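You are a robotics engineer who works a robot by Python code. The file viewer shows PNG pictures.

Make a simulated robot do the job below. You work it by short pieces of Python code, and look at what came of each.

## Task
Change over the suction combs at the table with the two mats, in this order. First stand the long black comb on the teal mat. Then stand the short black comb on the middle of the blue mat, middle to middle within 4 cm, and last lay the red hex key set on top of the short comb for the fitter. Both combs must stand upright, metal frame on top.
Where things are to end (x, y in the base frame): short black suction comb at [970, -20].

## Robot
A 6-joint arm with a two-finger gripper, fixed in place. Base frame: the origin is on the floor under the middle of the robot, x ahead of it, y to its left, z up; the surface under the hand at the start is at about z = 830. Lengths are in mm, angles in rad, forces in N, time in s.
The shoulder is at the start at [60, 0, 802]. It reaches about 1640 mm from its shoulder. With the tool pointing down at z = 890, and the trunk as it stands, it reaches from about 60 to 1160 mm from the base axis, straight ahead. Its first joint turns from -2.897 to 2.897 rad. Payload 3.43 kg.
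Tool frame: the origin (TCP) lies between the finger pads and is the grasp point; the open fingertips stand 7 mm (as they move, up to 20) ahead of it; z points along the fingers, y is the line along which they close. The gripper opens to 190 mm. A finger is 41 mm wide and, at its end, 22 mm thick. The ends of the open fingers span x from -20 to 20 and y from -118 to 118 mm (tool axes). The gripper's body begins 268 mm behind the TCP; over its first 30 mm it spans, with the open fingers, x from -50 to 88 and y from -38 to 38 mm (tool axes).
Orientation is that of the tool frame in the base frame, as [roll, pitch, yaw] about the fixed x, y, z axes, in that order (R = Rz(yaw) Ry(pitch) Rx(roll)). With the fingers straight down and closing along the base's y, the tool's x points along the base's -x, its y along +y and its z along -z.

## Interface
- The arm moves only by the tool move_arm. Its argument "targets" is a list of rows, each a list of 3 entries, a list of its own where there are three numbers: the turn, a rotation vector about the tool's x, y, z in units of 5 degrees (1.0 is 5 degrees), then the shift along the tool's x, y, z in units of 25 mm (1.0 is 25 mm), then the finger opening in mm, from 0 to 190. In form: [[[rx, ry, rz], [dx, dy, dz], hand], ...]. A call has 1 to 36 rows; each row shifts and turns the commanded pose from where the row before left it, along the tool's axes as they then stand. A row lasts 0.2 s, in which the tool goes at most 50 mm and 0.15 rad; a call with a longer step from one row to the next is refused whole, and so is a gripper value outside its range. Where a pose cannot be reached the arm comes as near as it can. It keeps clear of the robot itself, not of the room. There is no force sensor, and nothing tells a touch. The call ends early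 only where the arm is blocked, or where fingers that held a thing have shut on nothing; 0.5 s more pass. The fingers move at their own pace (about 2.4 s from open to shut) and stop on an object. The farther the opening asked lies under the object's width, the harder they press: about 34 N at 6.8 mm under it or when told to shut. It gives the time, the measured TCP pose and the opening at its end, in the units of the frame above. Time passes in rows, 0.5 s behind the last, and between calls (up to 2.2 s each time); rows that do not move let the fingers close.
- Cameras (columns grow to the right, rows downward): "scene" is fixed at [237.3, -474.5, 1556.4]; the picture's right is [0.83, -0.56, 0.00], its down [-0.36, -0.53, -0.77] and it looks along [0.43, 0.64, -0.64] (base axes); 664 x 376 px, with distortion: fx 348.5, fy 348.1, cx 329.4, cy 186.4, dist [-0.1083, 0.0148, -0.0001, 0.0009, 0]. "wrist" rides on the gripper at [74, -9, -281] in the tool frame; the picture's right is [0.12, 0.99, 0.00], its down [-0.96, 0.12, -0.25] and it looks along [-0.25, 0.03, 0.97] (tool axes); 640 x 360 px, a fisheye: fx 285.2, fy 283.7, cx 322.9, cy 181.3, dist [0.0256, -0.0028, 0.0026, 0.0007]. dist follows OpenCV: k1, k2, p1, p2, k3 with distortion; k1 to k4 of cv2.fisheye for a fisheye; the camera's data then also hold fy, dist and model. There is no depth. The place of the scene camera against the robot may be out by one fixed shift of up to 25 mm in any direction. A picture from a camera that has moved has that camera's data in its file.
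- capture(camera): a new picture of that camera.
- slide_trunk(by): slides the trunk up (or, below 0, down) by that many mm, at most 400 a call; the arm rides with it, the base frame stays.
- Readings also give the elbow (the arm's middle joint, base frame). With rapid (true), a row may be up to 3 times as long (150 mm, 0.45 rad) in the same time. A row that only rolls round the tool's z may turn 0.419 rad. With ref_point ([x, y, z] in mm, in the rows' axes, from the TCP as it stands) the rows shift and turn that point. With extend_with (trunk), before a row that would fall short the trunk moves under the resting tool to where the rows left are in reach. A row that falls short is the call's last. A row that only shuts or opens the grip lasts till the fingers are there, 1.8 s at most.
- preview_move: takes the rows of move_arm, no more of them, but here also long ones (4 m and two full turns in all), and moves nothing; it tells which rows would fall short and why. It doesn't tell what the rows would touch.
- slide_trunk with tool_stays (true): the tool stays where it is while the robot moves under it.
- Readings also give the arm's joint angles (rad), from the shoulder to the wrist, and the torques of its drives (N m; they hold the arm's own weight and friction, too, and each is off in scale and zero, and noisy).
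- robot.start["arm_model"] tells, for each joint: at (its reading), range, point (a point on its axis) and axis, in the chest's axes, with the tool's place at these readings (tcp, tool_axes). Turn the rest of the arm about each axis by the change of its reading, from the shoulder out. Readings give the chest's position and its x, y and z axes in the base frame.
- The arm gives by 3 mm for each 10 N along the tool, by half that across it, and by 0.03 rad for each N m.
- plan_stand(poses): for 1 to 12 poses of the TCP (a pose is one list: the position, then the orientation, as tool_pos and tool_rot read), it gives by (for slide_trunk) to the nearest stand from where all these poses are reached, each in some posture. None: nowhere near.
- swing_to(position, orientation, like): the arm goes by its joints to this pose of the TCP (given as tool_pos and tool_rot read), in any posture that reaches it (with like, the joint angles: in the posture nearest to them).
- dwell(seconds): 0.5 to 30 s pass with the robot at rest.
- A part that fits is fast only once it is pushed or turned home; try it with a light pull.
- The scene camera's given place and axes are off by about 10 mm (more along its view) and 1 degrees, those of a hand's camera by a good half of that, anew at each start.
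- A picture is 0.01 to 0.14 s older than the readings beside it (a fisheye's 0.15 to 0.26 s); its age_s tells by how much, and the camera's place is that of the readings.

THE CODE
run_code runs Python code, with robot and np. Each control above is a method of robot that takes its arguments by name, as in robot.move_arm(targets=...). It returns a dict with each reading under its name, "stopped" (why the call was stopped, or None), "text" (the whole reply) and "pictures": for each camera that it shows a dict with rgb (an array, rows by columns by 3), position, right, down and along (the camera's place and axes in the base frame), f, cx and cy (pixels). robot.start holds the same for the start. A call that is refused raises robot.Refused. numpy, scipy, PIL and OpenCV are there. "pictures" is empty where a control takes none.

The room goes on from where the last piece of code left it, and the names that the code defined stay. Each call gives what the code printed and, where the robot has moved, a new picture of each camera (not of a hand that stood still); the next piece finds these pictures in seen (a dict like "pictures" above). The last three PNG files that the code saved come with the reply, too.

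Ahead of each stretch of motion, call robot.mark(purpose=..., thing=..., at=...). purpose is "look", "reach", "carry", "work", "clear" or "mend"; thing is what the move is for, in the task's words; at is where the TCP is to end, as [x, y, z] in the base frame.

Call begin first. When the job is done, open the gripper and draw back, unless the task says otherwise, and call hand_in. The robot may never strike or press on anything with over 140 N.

Request:
begin()

```text
The code runs in /workdir/runs/start0.
time_s: 0.0
tool_pos: [584.4, 418.7, 1247.9]
tool_rot: [3.141, 0.0, 3.141]
width: 189.8
joint angles: [-0.674, 0.202, 0.0, 1.11, 0.0, 1.829, 0.674]
joint torques: [0.46, -35.97, 3.65, -20.84, 0.32, 0.16, -0.17]
elbow: [206.7, 116.7, 1484.7]
trunk travel left (down, up): [-177.0, 63.0]
chest position: [-0.8, 0.2, 801.4]
chest axes: [[1.0, 0.0, -0.0001], [0.0, 1.0, -0.0002], [0.0001, 0.0002, 1.0]]
at 0 s; pictures: scene, wrist
```

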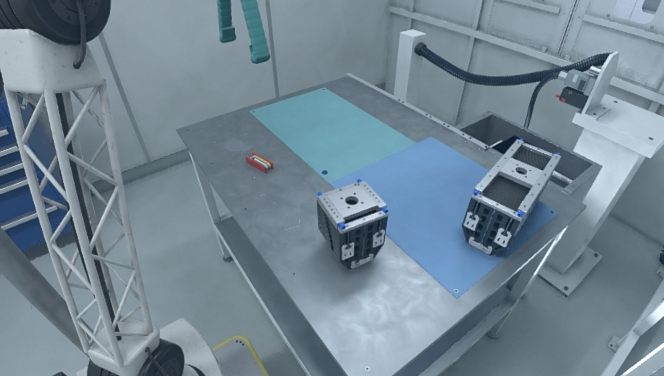

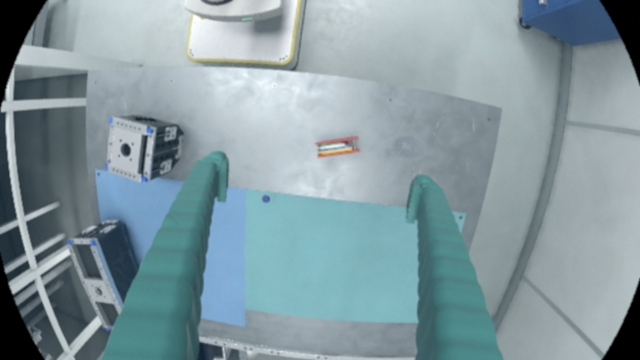

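```python
import cv2, json
from PIL import Image
st=robot.start
print(st.keys())
for k,v in st.items():
    if k not in('pictures',): print(k, v)
for c,p in st['pictures'].items():
    print(c,{k:v for k,v in p.items() if k!='rgb'})
def crop(p,box,s,name):
    im=Image.fromarray(p['rgb'] if isinstance(p,dict) else p).crop(box)
    im=im.resize((int(im.width*s),int(im.height*s)),Image.BICUBIC); im.save(name)
S0=st['pictures']['scene'];W0=st['pictures']['wrist']
crop(S0,(300,160,420,280),8,'a.png')
crop(S0,(445,125,585,265),7,'b.png')
crop(W0,(50,90,230,350),4,'c.png')
```

```text
dict_keys(['stopped', 'text', 'time_s', 'tool_pos', 'tool_rot', 'width', 'joint angles', 'joint torques', 'elbow', 'trunk travel left (down, up)', 'chest position', 'chest axes', 'pictures', 'arm_model'])
stopped None
text time_s: 0.0
tool_pos: [584.4, 418.7, 1247.9]
tool_rot: [3.141, 0.0, 3.141]
width: 189.8
joint angles: [-0.674, 0.202, 0.0, 1.11, 0.0, 1.829, 0.674]
joint torques: [0.46, -35.97, 3.65, -20.84, 0.32, 0.16, -0.17]
elbow: [206.7, 116.7, 1484.7]
trunk travel left (down, up): [-177.0, 63.0]
chest position: [-0.8, 0.2, 801.4]
chest axes: [[1.0, 0.0, -0.0001], [0.0, 1.0, -0.0002], [0.0001, 0.0002, 1.0]]
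time_s 0.0
tool_pos [584.4, 418.7, 1247.9]
tool_rot [3.141, 0.0, 3.141]
width 189.8
joint angles [-0.674, 0.202, 0.0, 1.11, 0.0, 1.829, 0.674]
joint torques [0.46, -35.97, 3.65, -20.84, 0.32, 0.16, -0.17]
elbow [206.7, 116.7, 1484.7]
trunk travel left (down, up) [-177.0, 63.0]
chest position [-0.8, 0.2, 801.4]
chest axes [[1.0, 0.0, -0.0001], [0.0, 1.0, -0.0002], [0.0001, 0.0002, 1.0]]
arm_model {'at': [-0.67387, 0.20211, 0.0, 1.11038, -0.00017, 1.82893, 0.67335], 'range': [[-2.86234, 2.86234], [-1.46608, 2.05949], [0.0, 0.0], [0.03491, 2.56563], [-2.86234, 2.86234], [-2.00713, 2.00713], [-3.00197, 3.00197]], 'point': [[60.0, -0.1, -214.3], [60.0, -0.2, 0.1], [93.3, 26.4, 208.1], [207.4, 117.4, 683.8], [321.7, 208.8, 771.7], [585.0, 418.9, 860.7], [585.0, 419.0, 790.7]], 'axis': [[0.0001, 0.0002, -1.0], [-0.624, 0.7814, 0.0001], [0.0, 0.0, 0.0], [-0.624, 0.7814, 0.0001], [0.7555, 0.6032, 0.2556], [-0.624, 0.7815, 0.0], [0.0002, 0.0002, -1.0]], 'slides': [False, False, False, False, False, False, False], 'tcp': [585.1, 419.0, 445.7], 'tool_axes': [[-1.0, -0.0004, -0.0002], [-0.0004, 1.0, 0.0002], [0.0002, 0.0002, -1.0]]}
scene {'position': array([ 237.3, -474.5, 1556.4]), 'right': array([ 0.8281, -0.5605,  0.    ]), 'down': array([-0.3587, -0.53  , -0.7684]), 'along': array([ 0.4307,  0.6364, -0.6399]), 'f': 348.5, 'cx': 329.4, 'cy': 186.4, 'fy': 348.1, 'dist': array([-1.083e-01,  1.480e-02, -1.000e-04,  9.000e-04,  0.000e+00]), 'model': 'radial', 'age_s': 0.05}
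wrist {'position': array([ 511.1,  408.5, 1525.9]), 'right': array([-1.192e-01,  9.928e-01, -5.000e-04]), 'down': array([0.9618, 0.1155, 0.248 ]), 'along': array([ 0.2462,  0.0291, -0.9688]), 'f': 285.2, 'cx': 322.9, 'cy': 181.3, 'fy': 283.7, 'dist': array([ 0.0256, -0.0028,  0.0026,  0.0007]), 'model': 'fisheye', 'age_s': 0.216}
at 0 s; pictures: a.png, b.png, c.png
```

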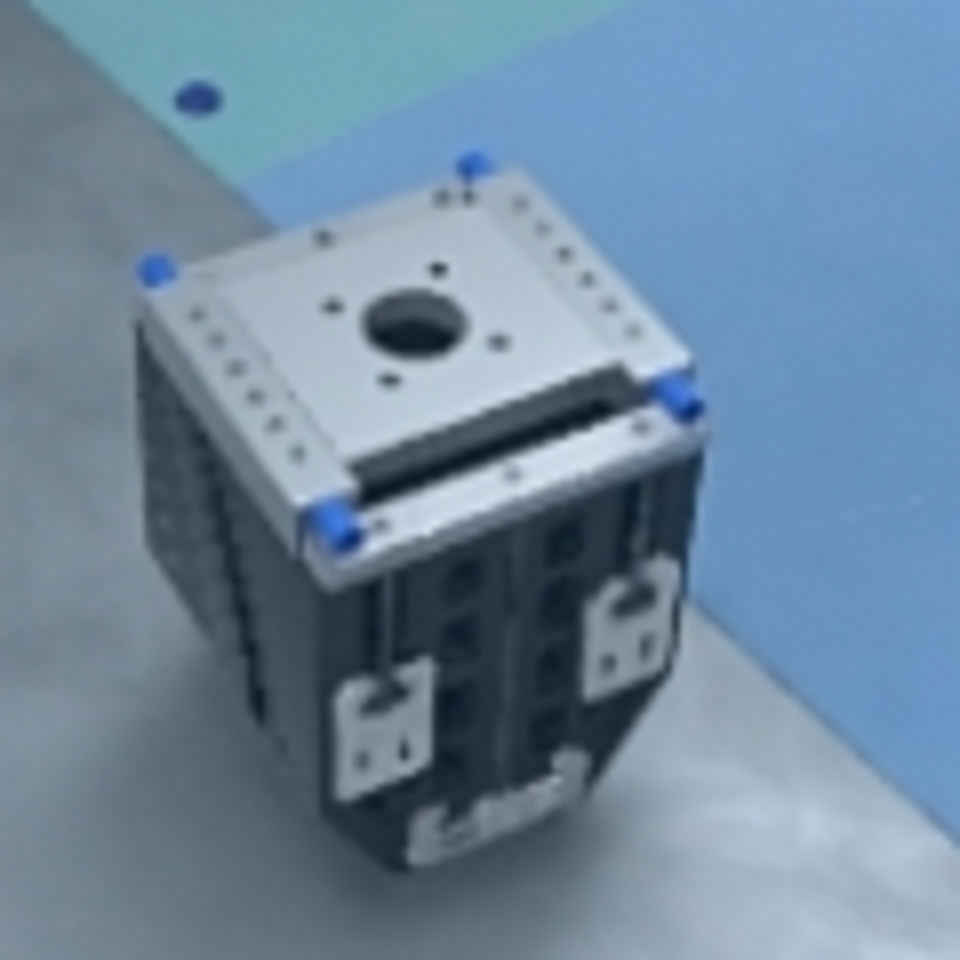

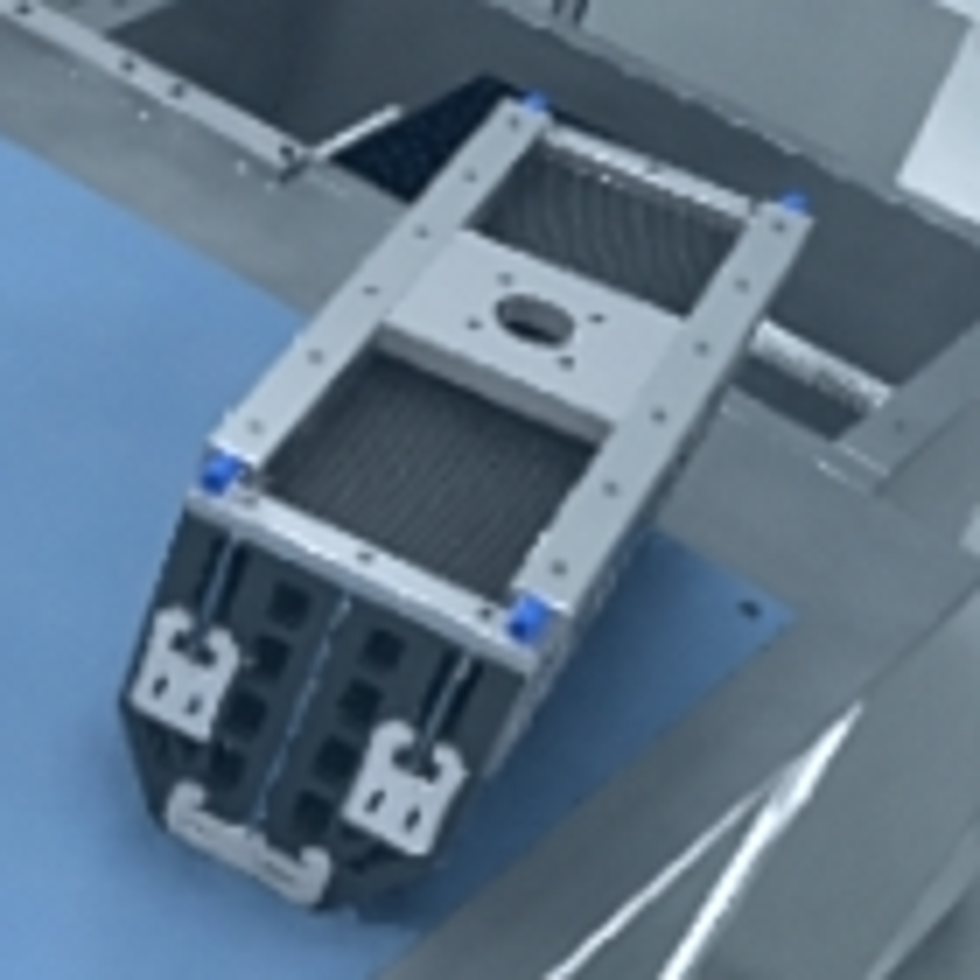

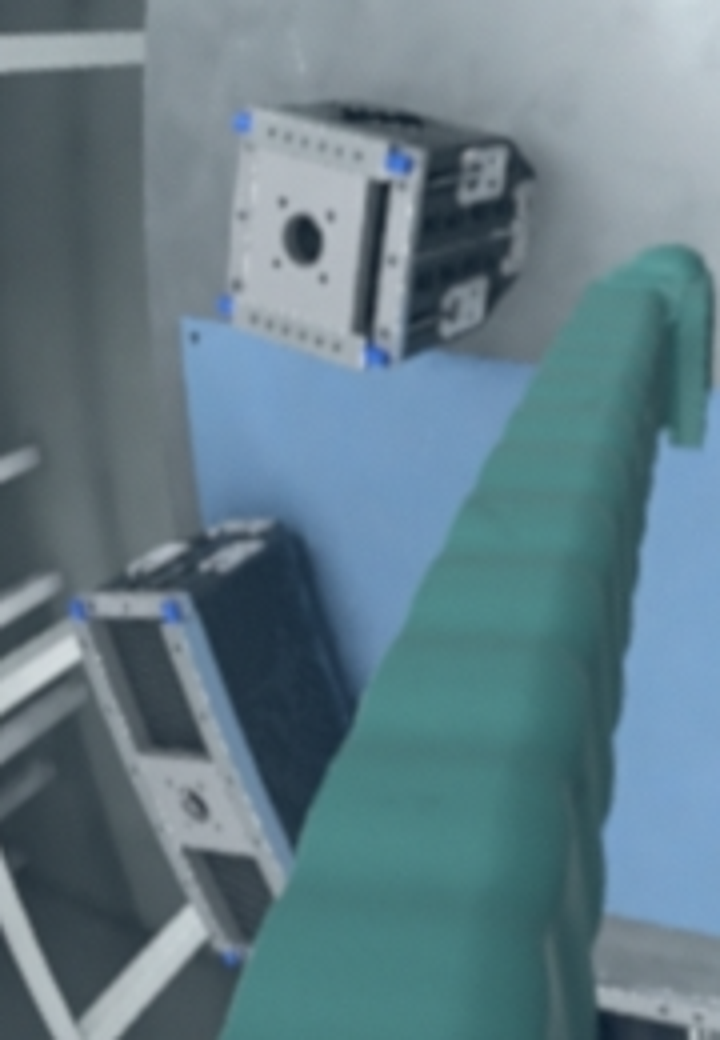

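```python
from scipy.spatial.transform import Rotation as Rot
from scipy.optimize import least_squares
def K(p): return np.array([[p['f'],0,p['cx']],[0,p['fy'],p['cy']],[0,0,1.]])
def RC(p): return np.array([p['right'],p['down'],p['along']]).T
def ray(p,uv):
    a=np.array(uv,float).reshape(1,1,2)
    if p['model']=='fisheye': n=cv2.fisheye.undistortPoints(a,K(p),np.array(p['dist'],float))
    else: n=cv2.undistortPointsIter(a,K(p),np.array(p['dist'],float),None,None,(3,100,1e-9))
    d=RC(p)@np.array([*n.ravel(),1]); return d/np.linalg.norm(d)
def proj(p,X):
    X=np.atleast_2d(np.array(X,float)); c=(X-p['position'])@RC(p)
    if p['model']=='fisheye': uv,_=cv2.fisheye.projectPoints(c.reshape(-1,1,3),np.zeros(3),np.zeros(3),K(p),np.array(p['dist'],float))
    else: uv,_=cv2.projectPoints(c.reshape(-1,1,3),np.zeros(3),np.zeros(3),K(p),np.array(p['dist'],float))
    return uv.reshape(-1,2)
def onz(p,uv,z):
    d=ray(p,uv); return p['position']+d*(z-p['position'][2])/d[2]
def tri(obs):
    A=np.zeros((3,3));b=np.zeros(3)
    for p,uv in obs:
        d=ray(p,uv);M=np.eye(3)-np.outer(d,d);A+=M;b+=M@p['position']
    X=np.linalg.solve(A,b)
    e=[np.linalg.norm(np.cross(X-p['position'],ray(p,uv))) for p,uv in obs]
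    return X.round(1),np.round(e,1)
def px(box,s,x,y): return (box[0]+x/s-0.5,box[1]+y/s-0.5)
np.set_printoptions(suppress=True,precision=3,linewidth=150)
a=lambda x,y:px((300,160),8,x,y); b=lambda x,y:px((445,125),7,x,y); c=lambda x,y:px((50,90),4,x,y)
pairs={'s_hole':(a(415,323),c(302,239)),'s_b1':(a(155,270),c(399,161)),'s_b2':(a(474,165),c(376,355)),'s_b3':(a(677,394),c(225,304)),'s_b4':(a(336,523),c(241,122)),
'l_hole':(b(535,320),c(195,805)),'l_b1':(b(221,472),c(171,611)),'l_b2':(b(527,618),c(78,609)),'l_b3':(b(793,203),c(231,958)),
'dot':(a(198,99),(265.8,198.7)),'matscrew':((456,291),c(195,337))}
for k,(u,v) in pairs.items(): print(k,tri([(S0,u),(W0,v)]))
crop(S0,(160,60,460,230),4,'a.png')
crop(W0,(220,60,520,360),4,'b.png')
crop(S0,(330,150,620,376),4,'c.png')
```

```text
s_hole (array([ 620.2,   -2.5, 1012.1]), array([1.4, 1.4]))
s_b1 (array([ 573.4,   62.1, 1009.7]), array([3.1, 3.1]))
s_b2 (array([ 679.4,   46.4, 1012. ]), array([1., 1.]))
s_b3 (array([ 664.1,  -66.7, 1009.4]), array([0., 0.]))
s_b4 (array([ 558.3,  -51.6, 1007.1]), array([2.7, 2.7]))
l_hole (array([1041. , -170.8, 1019.7]), array([7.5, 7.5]))
l_b1 (array([ 880.6, -152.2, 1011.9]), array([5., 5.]))
l_b2 (array([ 905.2, -258.1, 1010.8]), array([6.5, 6.5]))
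l_b3 (array([1201.9, -188.9, 1020.5]), array([9.7, 9.7]))
dot (array([739.8, 293.5, 856.7]), array([3.1, 3.1]))
matscrew (array([ 746. , -258.4,  842. ]), array([2.9, 2.9]))
at 0 s; pictures: a.png, b.png, c.png
```

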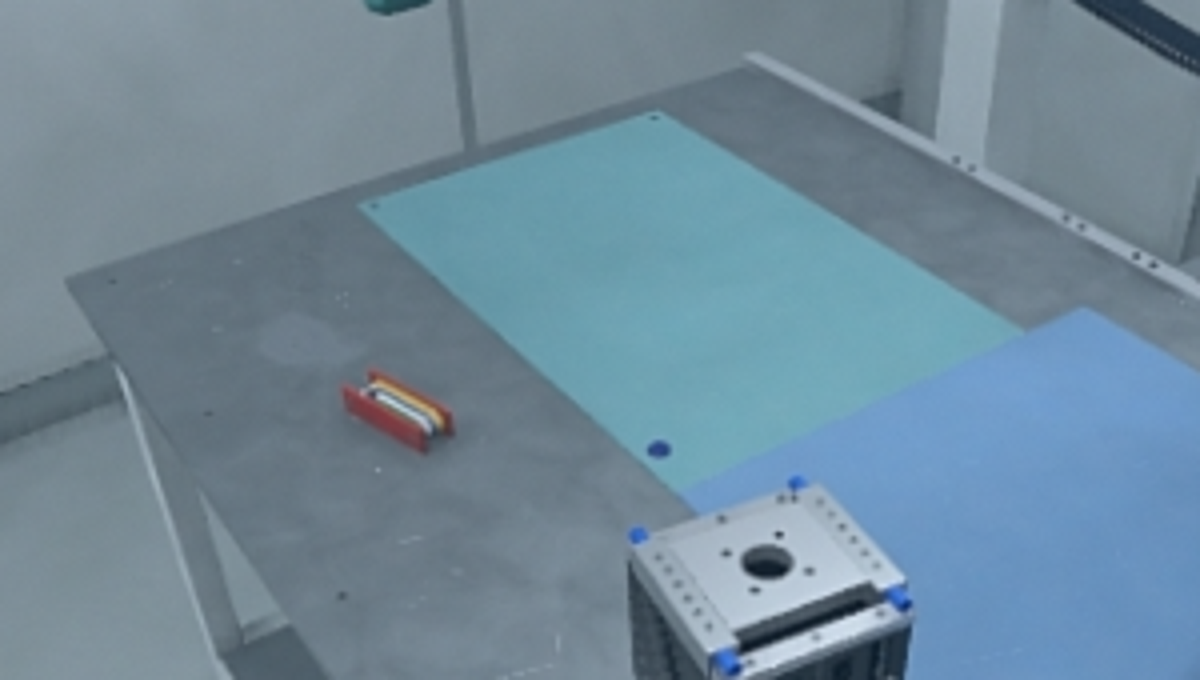

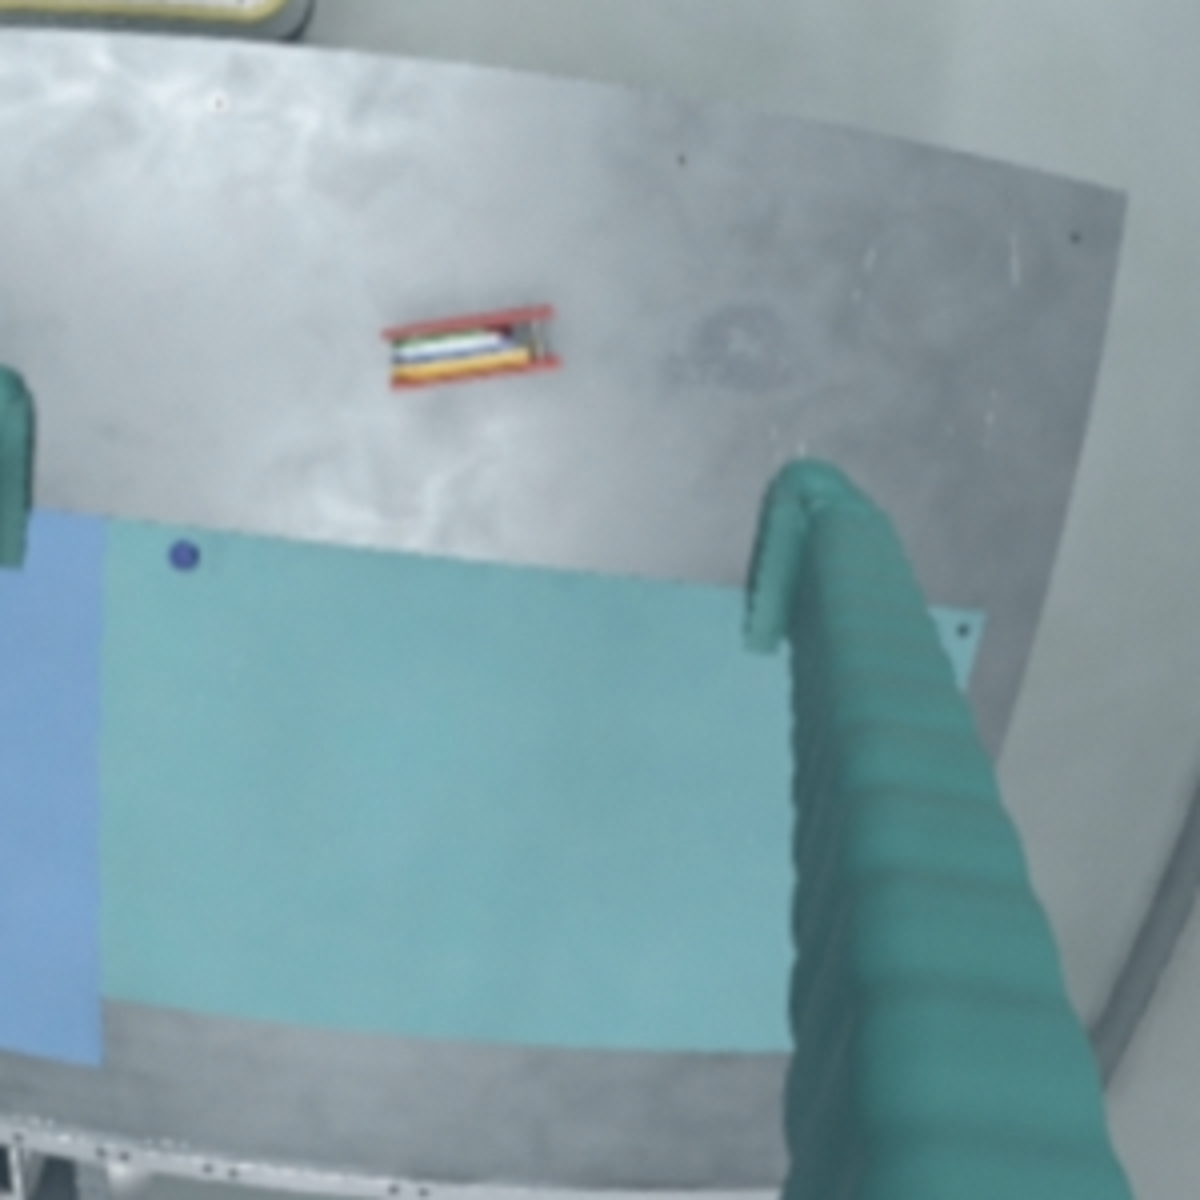

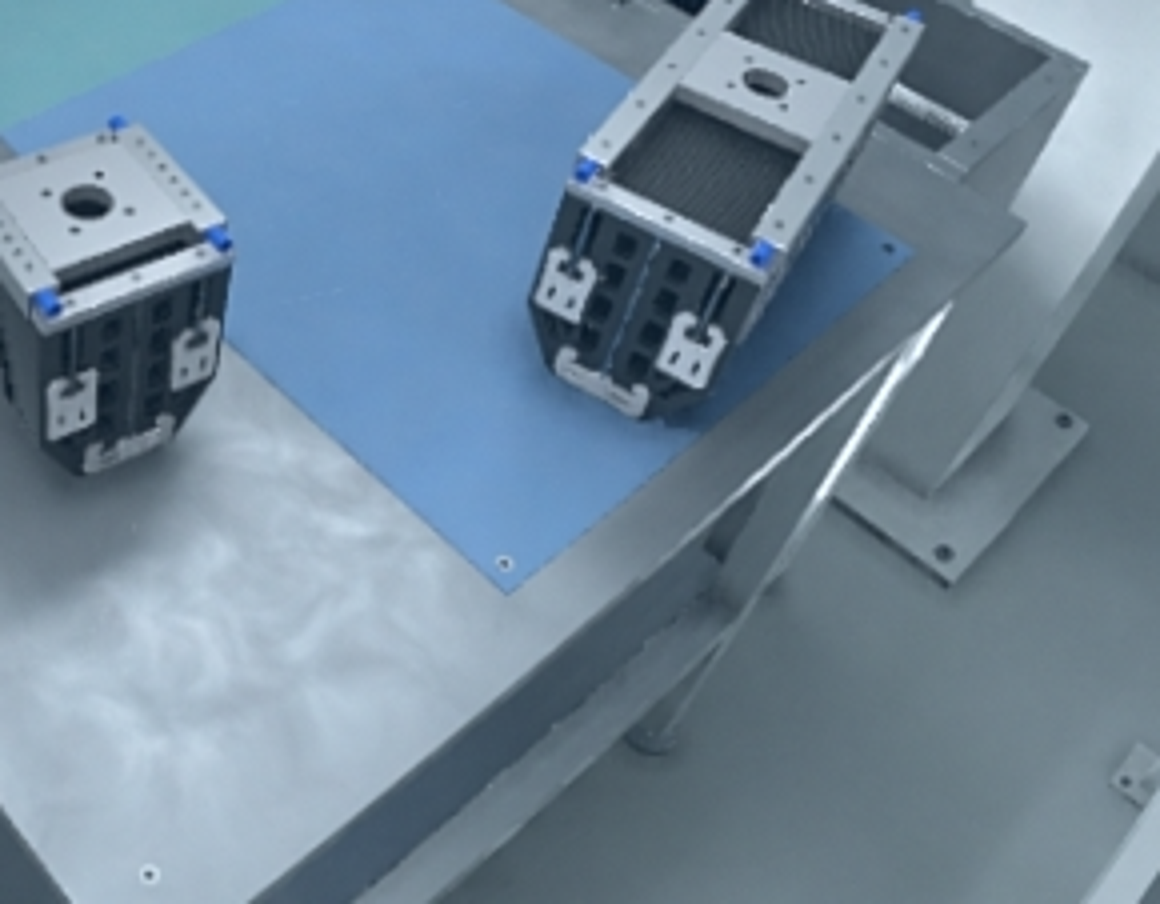

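```python
a2=lambda x,y:px((160,60),4,x,y); b2=lambda x,y:px((220,60),4,x,y); c2=lambda x,y:px((330,150),4,x,y)
tp={'dot':(a2(659,449),b2(184,555)),'matscrew':(c2(504,563),c(195,337)),'matc':(c2(508,594),c(181,317)),'tcorner':(a2(65,279),b2(1128,193)),'th1':(a2(112,281),b2(1076,237)),'th2':(a2(208,413),b2(682,160)),'th3':(a2(342,596),b2(219,102)),
'tealscrew':(a2(375,206),b2(963,630)),'tealc':(a2(357,206),b2(986,611)),'tb1':(a2(680,490),b2(107,517)),'tb2':(a2(1026,331),b2(103,998)),'bluefar':(a2(1086,306),b2(103,1066))}
for k,(u,v) in tp.items(): print(k,tri([(S0,u),(W0,v)]),onz(S0,u,830).round(),onz(W0,v,830).round())
hp={'h1':(a2(345,388),b2(553,309)),'h2':(a2(371,372),b2(560,362)),'h3':(a2(450,414),b2(391,387)),'h4':(a2(424,433),b2(384,333))}
for k,(u,v) in hp.items(): print(k,tri([(S0,u),(W0,v)]))
# fingertip check
def pose(r): return np.array(r['tool_pos'],float),Rot.from_euler('xyz',r['tool_rot']).as_matrix()
P,R=pose(st)
pts=[P+R@np.array([x,y,7]) for y in(-95,95,-118,118) for x in(-20,20)]
print(proj(S0,pts)); print(proj(W0,pts))
def show(p,box,s,name,pts=None,lines=None):
    im=Image.fromarray(p['rgb']).crop(box); im=np.array(im.resize((int(im.width*s),int(im.height*s)),Image.BICUBIC))
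    f=lambda uv:(int(round((uv[0]+.5-box[0])*s)),int(round((uv[1]+.5-box[1])*s)))
    if pts is not None:
        for uv in proj(p,pts): cv2.circle(im,f(uv),3,(255,0,0),-1)
    for L in (lines or []):
        for A,B in zip(L[:-1],L[1:]):
            q=proj(p,np.linspace(A,B,10))
            for u,v in zip(q[:-1],q[1:]): cv2.line(im,f(u),f(v),(255,255,0),1)
    Image.fromarray(im).save(name)
show(S0,(190,0,300,80),9,'a.png',pts); show(W0,(170,120,470,260),4,'b.png',pts)
```

```text
dot (array([738.8, 292.7, 857.9]), array([2.6, 2.6])) [756. 323. 830.] [751. 287. 830.]
matscrew (array([ 745.4, -256.8,  843.7]), array([2.9, 2.9])) [ 759. -253.  830.] [ 747. -268.  830.]
matc (array([ 731.4, -272.4,  842.7]), array([2.9, 2.9])) [ 744. -269.  830.] [ 733. -283.  830.]
tcorner (array([411.6, 888. , 840.4]), array([13., 13.])) [403. 919. 830.] [423. 889. 830.]
th1 (array([450.3, 846.8, 845.3]), array([12.7, 12.7])) [444. 884. 830.] [461. 851. 830.]
th2 (array([453.8, 566.8, 846.7]), array([10.3, 10.3])) [449. 596. 830.] [463. 567. 830.]
th3 (array([456.6, 288.2, 843.6]), array([6.8, 6.8])) [454. 305. 830.] [462. 284. 830.]
tealscrew (array([724. , 806.9, 866.8]), array([9.2, 9.2])) [740. 875. 830.] [746. 827. 830.]
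tealc (array([709.9, 822.8, 864.1]), array([9.3, 9.3])) [723. 887. 830.] [730. 842. 830.]
tb1 (array([722.8, 240.9, 855.2]), array([0.8, 0.8])) [739. 267. 830.] [732. 234. 830.]
tb2 (array([1105.2,  243.5,  865.1]), array([3.2, 3.2])) [1154.  282.  830.] [1132.  236.  830.]
bluefar (array([1181. ,  241.3,  865.7]), array([5.2, 5.2])) [1239.  281.  830.] [1210.  234.  830.]
h1 (array([555.1, 496.7, 874.3]), array([7., 7.]))
h2 (array([584.3, 505.1, 875.5]), array([7.8, 7.8]))
h3 (array([611.9, 409.7, 876.2]), array([6.6, 6.6]))
h4 (array([582.5, 401.8, 873. ]), array([5.5, 5.5]))
[[272.827  63.285]
 [258.412  66.683]
 [243.657  44.674]
 [230.717  47.394]
 [276.97   65.943]
 [262.362  69.446]
 [240.644  42.762]
 [227.868  45.417]]
[[234.171 189.825]
 [235.889 153.262]
 [408.393 209.761]
 [415.617 174.545]
 [214.329 187.267]
 [215.433 151.131]
 [427.479 211.67 ]
 [435.113 177.131]]
at 0 s; pictures: a.png, b.png
```

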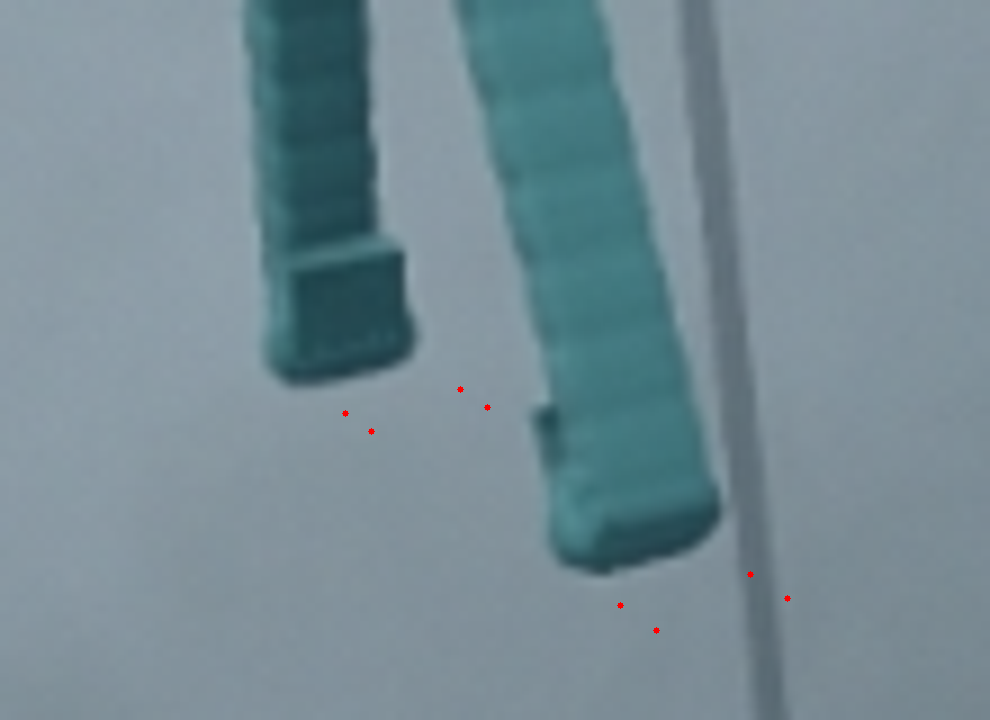

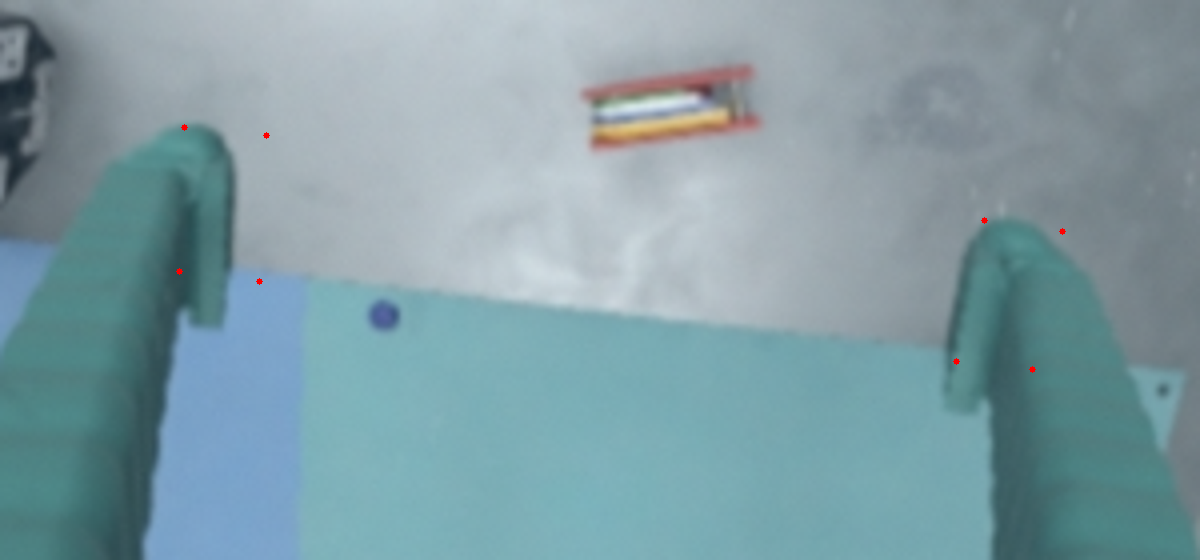

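```python
views={'S0':S0,'W0':W0}
obs={} # name -> list of (view,uv)
for k,(u,v) in {**pairs,**tp,**hp}.items(): obs[k]=[('S0',u),('W0',v)]
obs['bluefar2']=[('S0',c2(915,253))]; obs['tealfar']=[('S0',a2(659,110))]
flat=set(tp)|{'bluefar2','tealfar'}
P0,R0=pose(st)
known=[('S0',px((190,0),9,645,548),P0+R0@np.array([0,-107,5]),1.2),('S0',px((190,0),9,342,362),P0+R0@np.array([0,107,5]),1.2),
('W0',px((170,120),4,198,124),P0+R0@np.array([-20.5,-107,0]),2),('W0',px((170,120),4,1003,219),P0+R0@np.array([-20.5,107,0]),2)]
def corr(p,x):
    q=dict(p);Rc=RC(p);U,_,Vt=np.linalg.svd(Rc);Rc=U@Vt
    q['position']=p['position']+Rc@x[:3];Rn=Rc@Rot.from_rotvec(x[3:6]).as_matrix()
    q['right'],q['down'],q['along']=Rn.T; return q
def BA(verbose=True):
    global XS,XW,PT,ZT
    names=list(obs)
    X0=[tri([(views[v],uv) for v,uv in obs[n]])[0] if len(obs[n])>1 and n not in flat else onz(views[obs[n][0][0]],obs[n][0][1],830) for n in names]
    def res(x,det=False):
        cv={k:corr(p,x[:6] if p['model']!='fisheye' else x[6:12]) for k,p in views.items()}
        pt=dict(zip(names,x[13:].reshape(-1,3)))
        r=[x[:3]/np.array([13,13,17]),x[3:6]/0.014,x[6:9]/np.array([4,4,6]),x[9:12]/0.008,[(x[12]-830)/3]]
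        D={}
        for n in names:
            for v,uv in obs[n]:
                e=proj(cv[v],pt[n])[0]-uv; r.append(e/0.5); D.setdefault(n,[]).append(round(float(np.linalg.norm(e)),1))
            if n in flat: r.append([(pt[n][2]-x[12])/1.])
        for v,uv,X,s in known:
            e=proj(cv[v],X)[0]-uv; r.append(e/s); D.setdefault('known',[]).append(e.round(1))
        m=(pt['matc']+pt['bluefar']+pt['tb1']+pt['bluefar2'])/4
        r.append((m[:2]-[970,-20])/5)
        return D if det else np.concatenate(r)
    x0=np.concatenate([np.zeros(12),[830],np.ravel(X0)])
    s=least_squares(res,x0,x_scale='jac',loss='soft_l1',f_scale=2)
    XS,XW,ZT=s.x[:6],s.x[6:12],s.x[12];PT=dict(zip(names,s.x[13:].reshape(-1,3)))
    D=res(s.x,True)
    print('XS',XS,'XW',XW,'ZT',ZT,'cost',s.cost)
    if verbose:
        for n in names: print(n,PT[n].round(1),D[n])
        print(D['known'])
def C(p): return corr(p,XW if p['model']=='fisheye' else XS)
BA()
```

```text
XS [15.909  2.816 23.356 -0.006  0.002  0.027] XW [ 1.999 18.303 -0.037  0.009  0.003  0.009] ZT 831.3834144022736 cost 72.32186594732218
s_hole [633.5  -9.9 999. ] [0.2, 0.1]
s_b1 [587.6  55.9 996.7] [0.1, 0.1]
s_b2 [694.9  38.8 996.2] [0.3, 0.2]
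s_b3 [676.3 -74.5 996.3] [0.2, 0.2]
s_b4 [569.8 -58.1 996.7] [0.4, 0.4]
l_hole [1057.5 -182.   998. ] [0.0, 0.0]
l_b1 [ 894.1 -161.8  994.2] [0.0, 0.0]
l_b2 [ 916.1 -267.4  993.7] [0.1, 0.1]
l_b3 [1222.3 -201.9  994.9] [0.1, 0.2]
dot [760.6 292.7 831.8] [0.5, 0.2]
matscrew [ 752.1 -262.1  831.2] [0.1, 0.1]
matc [ 737.5 -277.2  831.2] [0.1, 0.2]
tcorner [435.6 900.6 831.2] [0.4, 0.2]
th1 [474.4 862.  831.3] [0.2, 0.1]
th2 [473.6 575.7 831.4] [0.2, 0.1]
th3 [471.6 290.3 831.2] [0.1, 0.1]
tealscrew [759.7 834.3 831.4] [0.3, 0.2]
tealc [744.3 849.1 831.3] [0.2, 0.1]
tb1 [742.  239.4 831.7] [0.7, 0.4]
tb2 [1137.5  239.6  831.5] [0.2, 0.2]
bluefar [1214.9  236.8  831.4] [0.1, 0.1]
h1 [575.8 504.2 854.2] [0.4, 0.2]
h2 [606.4 512.9 853.9] [0.1, 0.1]
h3 [632.8 413.9 854.8] [0.2, 0.1]
h4 [601.9 405.9 853. ] [0.4, 0.3]
bluefar2 [1207.4 -279.5  831.4] [0.1]
tealfar [1141.6  847.6  831.4] [0.0]
[array([-6. ,  0.5]), array([-4.6,  0.9]), array([-0.1, 26.4]), array([-2. , 24.1])]
at 0 s; pictures: none, as the robot has not moved
```

```python
known[2]=('W0',px((170,120),4,198,124),P0+R0@np.array([20.5,-107,0]),2);known[3]=('W0',px((170,120),4,1003,219),P0+R0@np.array([20.5,107,0]),2)
BA()
```

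```text
XS [ 9.811  5.058 12.844 -0.008  0.     0.022] XW [ 5.684  2.843 -4.375  0.004  0.002  0.001] ZT 830.0857573532991 cost 9.364955599887914
s_hole [623.9 -10.3 998.8] [0.0, 0.0]
s_b1 [577.3  55.7 996.4] [0.0, 0.0]
s_b2 [685.3  38.9 996.1] [0.1, 0.1]
s_b3 [667.5 -75.2 996.2] [0.1, 0.1]
s_b4 [560.3 -59.  996.4] [0.3, 0.3]
l_hole [1052.3 -181.8  998.9] [0.0, 0.0]
l_b1 [ 887.4 -162.2  994.7] [0.0, 0.0]
l_b2 [ 910.4 -268.4  994.4] [0.1, 0.1]
l_b3 [1218.7 -201.   996. ] [0.0, 0.0]
dot [750.4 294.  830.5] [0.5, 0.2]
matscrew [ 745.8 -264.1  829.9] [0.1, 0.1]
matc [ 731.2 -279.5  829.9] [0.1, 0.2]
tcorner [419.9 900.3 829.9] [0.3, 0.2]
th1 [458.9 862.1 830. ] [0.2, 0.1]
th2 [460.  575.9 830.1] [0.2, 0.2]
th3 [459.9 289.9 829.9] [0.1, 0.1]
tealscrew [745.4 837.3 830.1] [0.1, 0.0]
tealc [729.8 852.1 830. ] [0.2, 0.1]
tb1 [732.1 240.4 830.4] [0.7, 0.5]
tb2 [1131.1  242.9  830.2] [0.3, 0.3]
bluefar [1209.6  240.7  830.1] [0.0, 0.0]
h1 [562.9 505.1 853.2] [0.4, 0.3]
h2 [593.5 514.  852.7] [0.0, 0.0]
h3 [620.8 415.  853.7] [0.1, 0.1]
h4 [589.9 406.8 851.9] [0.4, 0.3]
bluefar2 [1205.9 -279.4  830.1] [0.0]
tealfar [1130.1  852.5  830.1] [0.0]
[array([-1.3,  0. ]), array([0.1, 0.4]), array([-0.3,  1.1]), array([1. , 1.1])]
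at 0 s; pictures: none, as the robot has not moved
```

```python
cS,cW=C(S0),C(W0)
def Rz(t): return Rot.from_euler('z',t).as_matrix()
Lc=np.array([1052.5,-181.8,0]);Ly=np.radians(12.3)
for n,uv in {'nl':b(208,440),'nr':b(570,607),'fr':b(812,217),'fl':b(503,98),'in_nl':b(258,464),'in_nr':b(514,584),'pl1':b(380,322),'pl2':b(611,424),'pl3':b(686,318),'pl4':b(466,228)}.items():
    X=onz(cS,uv,999);print(n,X.round(1),(Rz(-Ly)@(X-Lc)).round(1))
Sc=np.array([622.6,-9.9,0]);Sy=np.radians(-8.7)
for n,uv in {'a':a(298,507),'b':a(692,358),'c':a(520,166),'d':a(145,290),'pl1':a(343,464),'pl2':a(621,362)}.items():
    X=onz(cS,uv,999);print(n,X.round(1),(Rz(-Sy)@(X-Sc)).round(1))
def onplane(p,uv,X0,n):
    d=ray(p,uv);return p['position']+d*((X0-p['position'])@n)/(d@n)
print('long end face')
for uv in [b(188,503),b(530,668),b(121,708),b(160,825),b(320,908),b(430,865),b(470,790)]:
    X=onplane(cS,uv,Lc+Rz(Ly)@[-163,0,0],Rz(Ly)[:,0]);print((Rz(-Ly)@(X-Lc)).round(1))
print('short end face')
for uv in [a(330,590),a(706,440),a(678,680),a(590,800),a(400,872),a(328,820)]:
    X=onplane(cS,uv,Sc+Rz(Sy)@[0,-63,0],Rz(Sy)[:,1]);print((Rz(-Sy)@(X-Sc)).round(1))
def Rdown(yaw): return Rz(yaw)@np.diag([-1.,1,-1])
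def eul(R): return Rot.from_matrix(R).as_euler('xyz').tolist()
for z in (950,1000,1050,1100,1150,1200):
    print(z,robot.plan_stand(poses=[[1052,-182,z]+eul(Rdown(Ly))])['text'])
```

```text
nl [ 892.8 -151.2  999. ] [-149.5   63.9  999. ]
nr [ 921.6 -275.9  999. ] [-148.   -64.1  999. ]
fr [1210.5 -212.2  999. ] [147.9 -63.4 999. ]
fl [1182.9  -86.5  999. ] [147.7  65.3 999. ]
in_nl [ 896.5 -169.7  999. ] [-149.8   45.1  999. ]
in_nr [ 916.  -258.4  999. ] [-149.6  -45.7  999. ]
pl1 [1002.  -147.3  999. ] [-41.9  44.5 999. ]
pl2 [1019.7 -232.9  999. ] [-43.  -42.9 999. ]
pl3 [1102.2 -216.2  999. ] [ 41.3 -44.2 999. ]
pl4 [1083.6 -131.8  999. ] [ 41.   42.2 999. ]
a [553.4 -50.1 999. ] [-62.3 -50.3 999. ]
b [678.6 -68.6 999. ] [ 64.2 -49.6 999. ]
c [693.9  27.4 999. ] [ 64.8  47.6 999. ]
d [568.5  47.5 999. ] [-62.2  48.6 999. ]
pl1 [572.9 -44.2 999. ] [-44.  -41.4 999. ]
pl2 [661.1 -58.  999. ] [ 45.3 -41.7 999. ]
long end face
[-163.    60.2  980.8]
[-163.   -62.2  981.1]
[-163.    59.9  877.6]
[-163.    31.6  832.1]
[-163.   -33.2  834.5]
[-163.   -60.8  880.6]
[-163.   -61.9  921.2]
short end face
[-59.2 -63.  976.7]
[ 62.4 -63.  978.7]
[ 63.9 -63.  872.4]
[ 35.1 -63.  829.1]
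[-34.  -63.  833.9]
[-59.3 -63.  875.2]
950 by: 0.0
1000 by: None
1050 by: None
1100 by: None
1150 by: None
1200 by: None
at 0 s; pictures: scene, wrist
```

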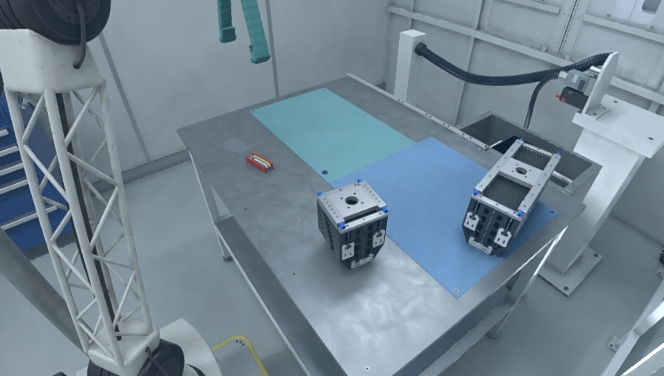

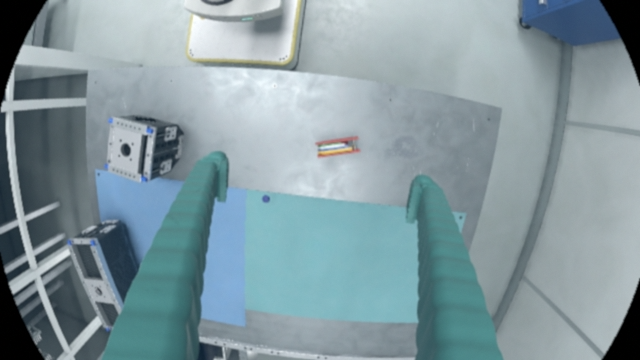

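```python
w=lambda x,y:px((170,120),4,x,y); s9=lambda x,y:px((190,0),9,x,y)
for n,uv,x in [('Lpad-',w(222,326),-20),('Lpad+',w(232,175),20),('Rpad-',w(945,407),-20),('Rpad+',w(968,255),20),('Rpad-out',w(977,412),-20),('Lpad-out',w(190,326),-20)]:
    X=onplane(cW,uv,P0+R0@[x,0,0],R0[:,0]);print(n,(R0.T@(X-P0)).round(1))
for n,uv,x in [('tl',s9(293,272),20),('tr',s9(404,250),-20),('br',s9(408,325),-20),('bl',s9(297,350),20)]:
    X=onplane(cS,uv,P0+R0@[x,0,0],R0[:,0]);X2=onplane(cS,uv,P0+R0@[0,90,0],R0[:,1]);print(n,(R0.T@(X-P0)).round(1),(R0.T@(X2-P0)).round(1))
X,e=tri([(cS,s9(404,250)),(cW,w(945,407))]);print(R0.T@(X-P0),e)
for uv in [(418,225),(418,260),(417,300),(416,350),(213,205),(205,260),(200,320),(198,355)]:
    X=onplane(cW,uv,P0+R0@[-18,0,0],R0[:,0]);print(uv,(R0.T@(X-P0)).round(1))
AM=st['arm_model'];CH=np.array(st['chest position'])
def FK(q):
    Rr=np.eye(3);t=np.zeros(3);pts=[]
    for i in range(7):
        ax=np.array(AM['axis'][i]);p=np.array(AM['point'][i]);pts.append(Rr@p+t+CH)
        if np.linalg.norm(ax)<.5: continue
        Ri=Rot.from_rotvec(ax/np.linalg.norm(ax)*(q[i]-AM['at'][i])).as_matrix()
        t=Rr@(p-Ri@p)+t;Rr=Rr@Ri
    return Rr@np.array(AM['tcp'])+t+CH,Rr@np.array(AM['tool_axes']).T,pts
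def IK(P,R,q0=None):
    q0=np.array(AM['at'] if q0 is None else q0);idx=[0,1,3,4,5,6];rg=np.array(AM['range'])[idx]
    def f(x):
        q=np.zeros(7);q[idx]=x;p,r,_=FK(q);return np.r_[p-P,300*Rot.from_matrix(r.T@R).as_rotvec()]
    s=least_squares(f,q0[idx],bounds=(rg[:,0],rg[:,1]));q=np.zeros(7);q[idx]=s.x;return q,np.linalg.norm(s.fun)
def Rtool(yaw,tilt=0): return Rz(yaw)@Rot.from_euler('y',-tilt).as_matrix()@np.diag([-1.,1,-1])
for tilt in(0,10,15,20):
    Rg=Rtool(Ly,np.radians(tilt));print(tilt,Rg[:,2])
    for z in(970,1050,1100): print('  ',z,IK(np.array([1052,-182,z]),Rg))
crop(W0,(380,160,470,250),10,'a.png');crop(W0,(170,135,260,225),10,'b.png')
```

```text
Lpad- [-20.  -86.5 -34.9]
Lpad+ [ 20.  -80.7 -48.7]
Rpad- [-20.   87.7 -34.2]
Rpad+ [ 20.   82.3 -43. ]
Rpad-out [-20.   95.6 -35.7]
Lpad-out [-20.  -93.6 -37.8]
tl [ 20.   77.7 -34.7] [ 16.   90.  -31.3]
tr [-20.   88.4 -31.3] [-20.6  90.  -30.8]
br [-20.   96.   -6.3] [-17.9  90.   -8.1]
bl [20.  87.8 -8.7] [19.3 90.  -8. ]
[-20.647  88.831 -31.247] [0.5 0.5]
(418, 225) [-18.   95.9 -46.7]
(418, 260) [ -18.    73.4 -115.4]
(417, 300) [ -18.    58.1 -162.2]
(416, 350) [ -18.    46.8 -199.6]
(213, 205) [-18.  -91.3 -54.6]
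(205, 260) [ -18.   -62.8 -144.6]
(200, 320) [ -18.   -46.8 -194. ]
(198, 355) [ -18.   -40.7 -213.5]
0 [ 0.  0. -1.]
   970 (array([ 0.181,  0.718,  0.   ,  0.786, -0.   ,  1.638, -0.396]), np.float64(5.331537144419541e-13))
   1050 (array([ 0.181,  0.785,  0.   ,  0.487, -0.   ,  1.87 , -0.396]), np.float64(4.3868668655552703e-13))
   1100 (array([ 0.181,  0.836,  0.   ,  0.274, -0.   ,  2.007, -0.396]), np.float64(9.386378452037853))
10 [ 0.17   0.037 -0.985]
   970 (array([ 0.211,  0.582,  0.   ,  1.057,  0.073,  1.343, -0.436]), np.float64(7.093380466512687e-13))
   1050 (array([ 0.211,  0.599,  0.   ,  0.869,  0.072,  1.514, -0.424]), np.float64(4.793579206233309e-13))
   1100 (array([ 0.211,  0.63 ,  0.   ,  0.71 ,  0.072,  1.642, -0.415]), np.float64(2.4721670244230815e-11))
15 [ 0.253  0.055 -0.966]
   970 (array([ 0.227,  0.527,  0.   ,  1.172,  0.118,  1.207, -0.47 ]), np.float64(4.3081748690778673e-13))
   1050 (array([ 0.227,  0.533,  0.   ,  1.005,  0.113,  1.367, -0.451]), np.float64(1.3364246617277168e-11))
   1100 (array([ 0.227,  0.551,  0.   ,  0.874,  0.111,  1.479, -0.438]), np.float64(5.191525913843586e-13))
20 [ 0.334  0.073 -0.94 ]
   970 (array([ 0.243,  0.478,  0.   ,  1.279,  0.172,  1.076, -0.517]), np.float64(3.8717698287783247e-13))
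   1050 (array([ 0.243,  0.476,  0.   ,  1.127,  0.161,  1.228, -0.489]), np.float64(2.8202228086024925e-12))
   1100 (array([ 0.243,  0.486,  0.   ,  1.012,  0.156,  1.331, -0.471]), np.float64(3.9596556170816893e-13))
at 0 s; pictures: a.png, b.png
```

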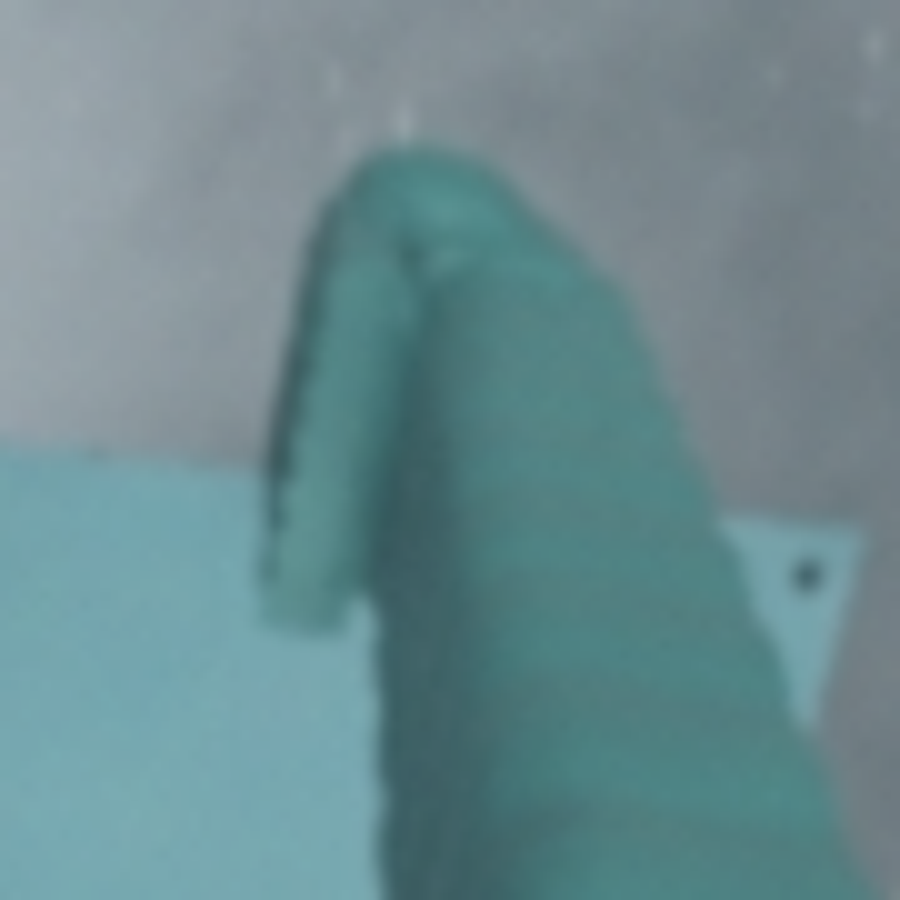

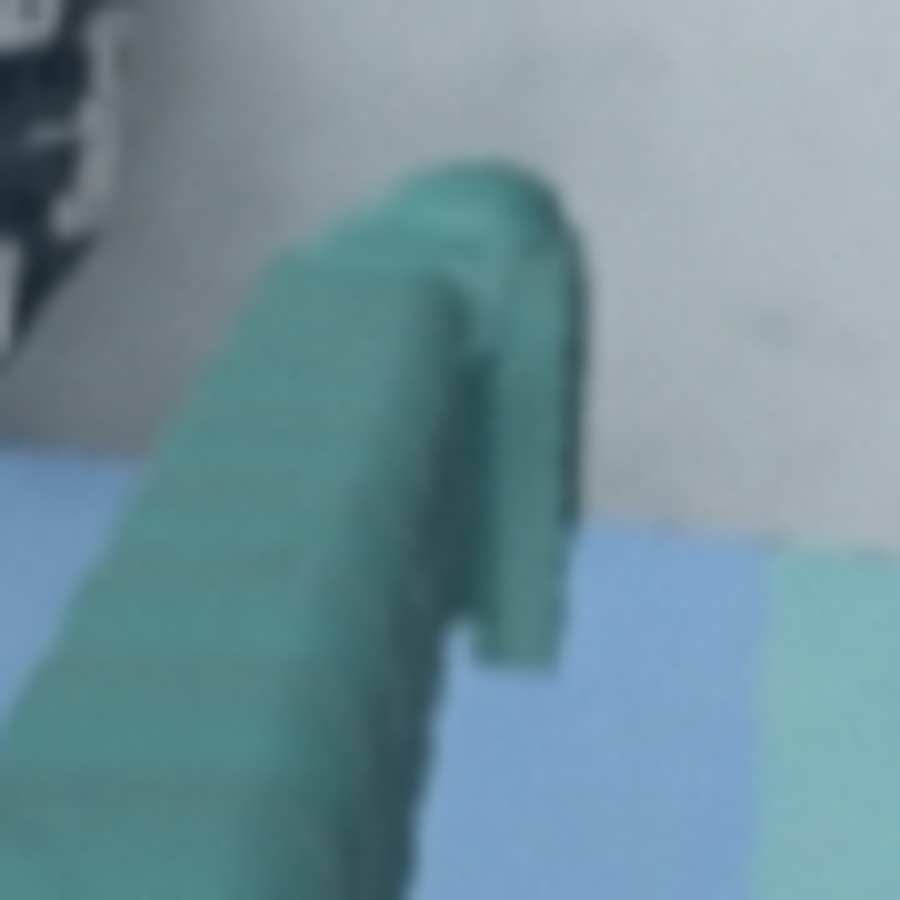

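```python
from scipy.spatial.transform import Slerp
cmd={'P':P0.copy(),'R':R0.copy(),'w':190.}
def blend(pts,r):
    pts=[np.array(p,float) for p in pts];out=[pts[0]]
    for i in range(1,len(pts)-1):
        A,B,Cc=pts[i-1:i+2];la,lc=np.linalg.norm(A-B),np.linalg.norm(Cc-B)
        ra=min(r,la*(0.8 if i==1 else .5));rc=min(r,lc*(0.8 if i==len(pts)-2 else .5))
        a_,c_=B+(A-B)/la*ra,B+(Cc-B)/lc*rc
        for t in np.linspace(0,1,25): out.append((1-t)**2*a_+2*t*(1-t)*B+t*t*c_)
    out.append(pts[-1]);return np.array(out)
def plan(way,R1=None,w1=None,vmax=45,acc=12,dec=None,r=80,rot=(0,1),wr=(0,1)):
    dec=dec or acc
    path=blend([cmd['P']]+list(way),r);s=np.r_[0,np.cumsum(np.linalg.norm(np.diff(path,axis=0),axis=1))];L=s[-1]
    R1=cmd['R'] if R1 is None else R1;w1=cmd['w'] if w1 is None else w1
    ss=np.linspace(0,L,2001);m=(ss[1:]+ss[:-1])/2
    v=np.minimum(vmax,np.minimum(np.sqrt(2*acc*m),np.sqrt(2*dec*(L-m))));T=np.r_[0,np.cumsum(np.diff(ss)/v)]
    n=max(1,int(np.ceil(T[-1])));sl=Slerp([0,1],Rot.from_matrix([cmd['R'],R1]))
    sm=lambda u,rg:(lambda x:x*x*(3-2*x))(np.clip((u-rg[0])/(rg[1]-rg[0]),0,1))
    while True:
        rows=[];Pp,Rp=cmd['P'],cmd['R'];poses=[];ok=True
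        for k in range(1,n+1):
            sk=np.interp(k/n*T[-1],T,ss);Pk=np.array([np.interp(sk,s,path[:,j]) for j in range(3)]);Rk=sl(sm(k/n,rot)).as_matrix()
            rv=Rot.from_matrix(Rp.T@Rk).as_rotvec();d=Rp.T@(Pk-Pp)
            if np.linalg.norm(rv)>0.14: ok=False
            wk=cmd['w']+(w1-cmd['w'])*float(np.clip((k/n-wr[0])/(wr[1]-wr[0]),0,1))
            rows.append([(np.degrees(rv)/5).tolist(),(d/25).tolist(),float(wk)]);poses.append((Pk,Rk));Pp,Rp=Pk,Rk
        if ok: break
        n+=1
    return dict(rows=rows,poses=poses,P=Pp,R=Rp,w=w1)
def go(pl):
    global last
    last=robot.move_arm(targets=pl['rows']);cmd.update(P=pl['P'],R=pl['R'],w=pl['w'])
    print(last['text']);print('stopped',last['stopped'],'cmd',cmd['P'].round(1),np.round(eul(cmd['R']),3));return last
def grip(w,n=1):
    return go(dict(rows=[[[0,0,0],[0,0,0],float(w)]]*n,P=cmd['P'],R=cmd['R'],w=float(w)))
pl=plan([[1030,-160,1075],[1052.4,-181.5,1035]],Rtool(Ly),r=120)
print(len(pl['rows']));q=None
for Pk,Rk in pl['poses']:
    q,e=IK(Pk,Rk,q);print(Pk.round(),q,round(e,1))
print(robot.preview_move(targets=pl['rows'])['text'])
```

```text
22
[ 588.  414. 1246.] [-0.663  0.201  0.     1.113  0.     1.827  0.663] 0.0
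[ 599.  400. 1242.] [-0.638  0.199  0.     1.125  0.     1.818  0.633] 0.0
[ 616.  378. 1236.] [-0.596  0.197  0.     1.141  0.     1.803  0.585] 0.0
[ 640.  347. 1226.] [-0.538  0.198  0.     1.159  0.     1.785  0.52 ] 0.0
[ 666.  313. 1216.] [-0.477  0.203  0.     1.172  0.     1.766  0.449] 0.0
[ 691.  280. 1206.] [-0.416  0.212  0.     1.179  0.     1.75   0.378] 0.0
[ 717.  246. 1196.] [-0.358  0.226  0.     1.18   0.     1.735  0.307] 0.0
[ 743.  212. 1186.] [-0.301  0.244  0.     1.175  0.     1.723  0.237] 0.0
[ 769.  179. 1176.] [-0.247  0.265  0.     1.164  0.     1.712  0.169] 0.0
[ 795.  145. 1166.] [-0.195  0.291  0.     1.146  0.     1.704  0.103] 0.0
[ 821.  112. 1156.] [-0.146  0.32   0.     1.122  0.     1.699  0.039] 0.0
[ 847.   78. 1146.] [-0.099  0.353  0.     1.091 -0.     1.698 -0.023] 0.0
[ 872.   45. 1136.] [-0.055  0.389  0.     1.053 -0.     1.7   -0.081] 0.0
[ 898.   11. 1126.] [-0.013  0.429  0.     1.007 -0.     1.706 -0.137] 0.0
[ 924.  -23. 1116.] [ 0.026  0.474  0.     0.951 -0.     1.717 -0.189] 0.0
[ 950.  -56. 1106.] [ 0.063  0.523  0.     0.884 -0.     1.734 -0.238] 0.0
[ 976.  -90. 1096.] [ 0.097  0.578  0.     0.805 -0.     1.759 -0.284] 0.0
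[1002. -122. 1083.] [ 0.129  0.639  0.     0.715 -0.     1.788 -0.325] 0.0
[1025. -151. 1068.] [ 0.155  0.699  0.     0.626 -0.     1.816 -0.359] 0.0
[1041. -170. 1053.] [ 0.171  0.742  0.     0.571 -0.     1.829 -0.381] 0.0
[1049. -179. 1040.] [ 0.178  0.759  0.     0.56  -0.     1.822 -0.392] 0.0
[1052. -182. 1035.] [ 0.181  0.765  0.     0.56  -0.     1.817 -0.395] 0.0
every row is in reach
at 0 s; pictures: scene, wrist
```

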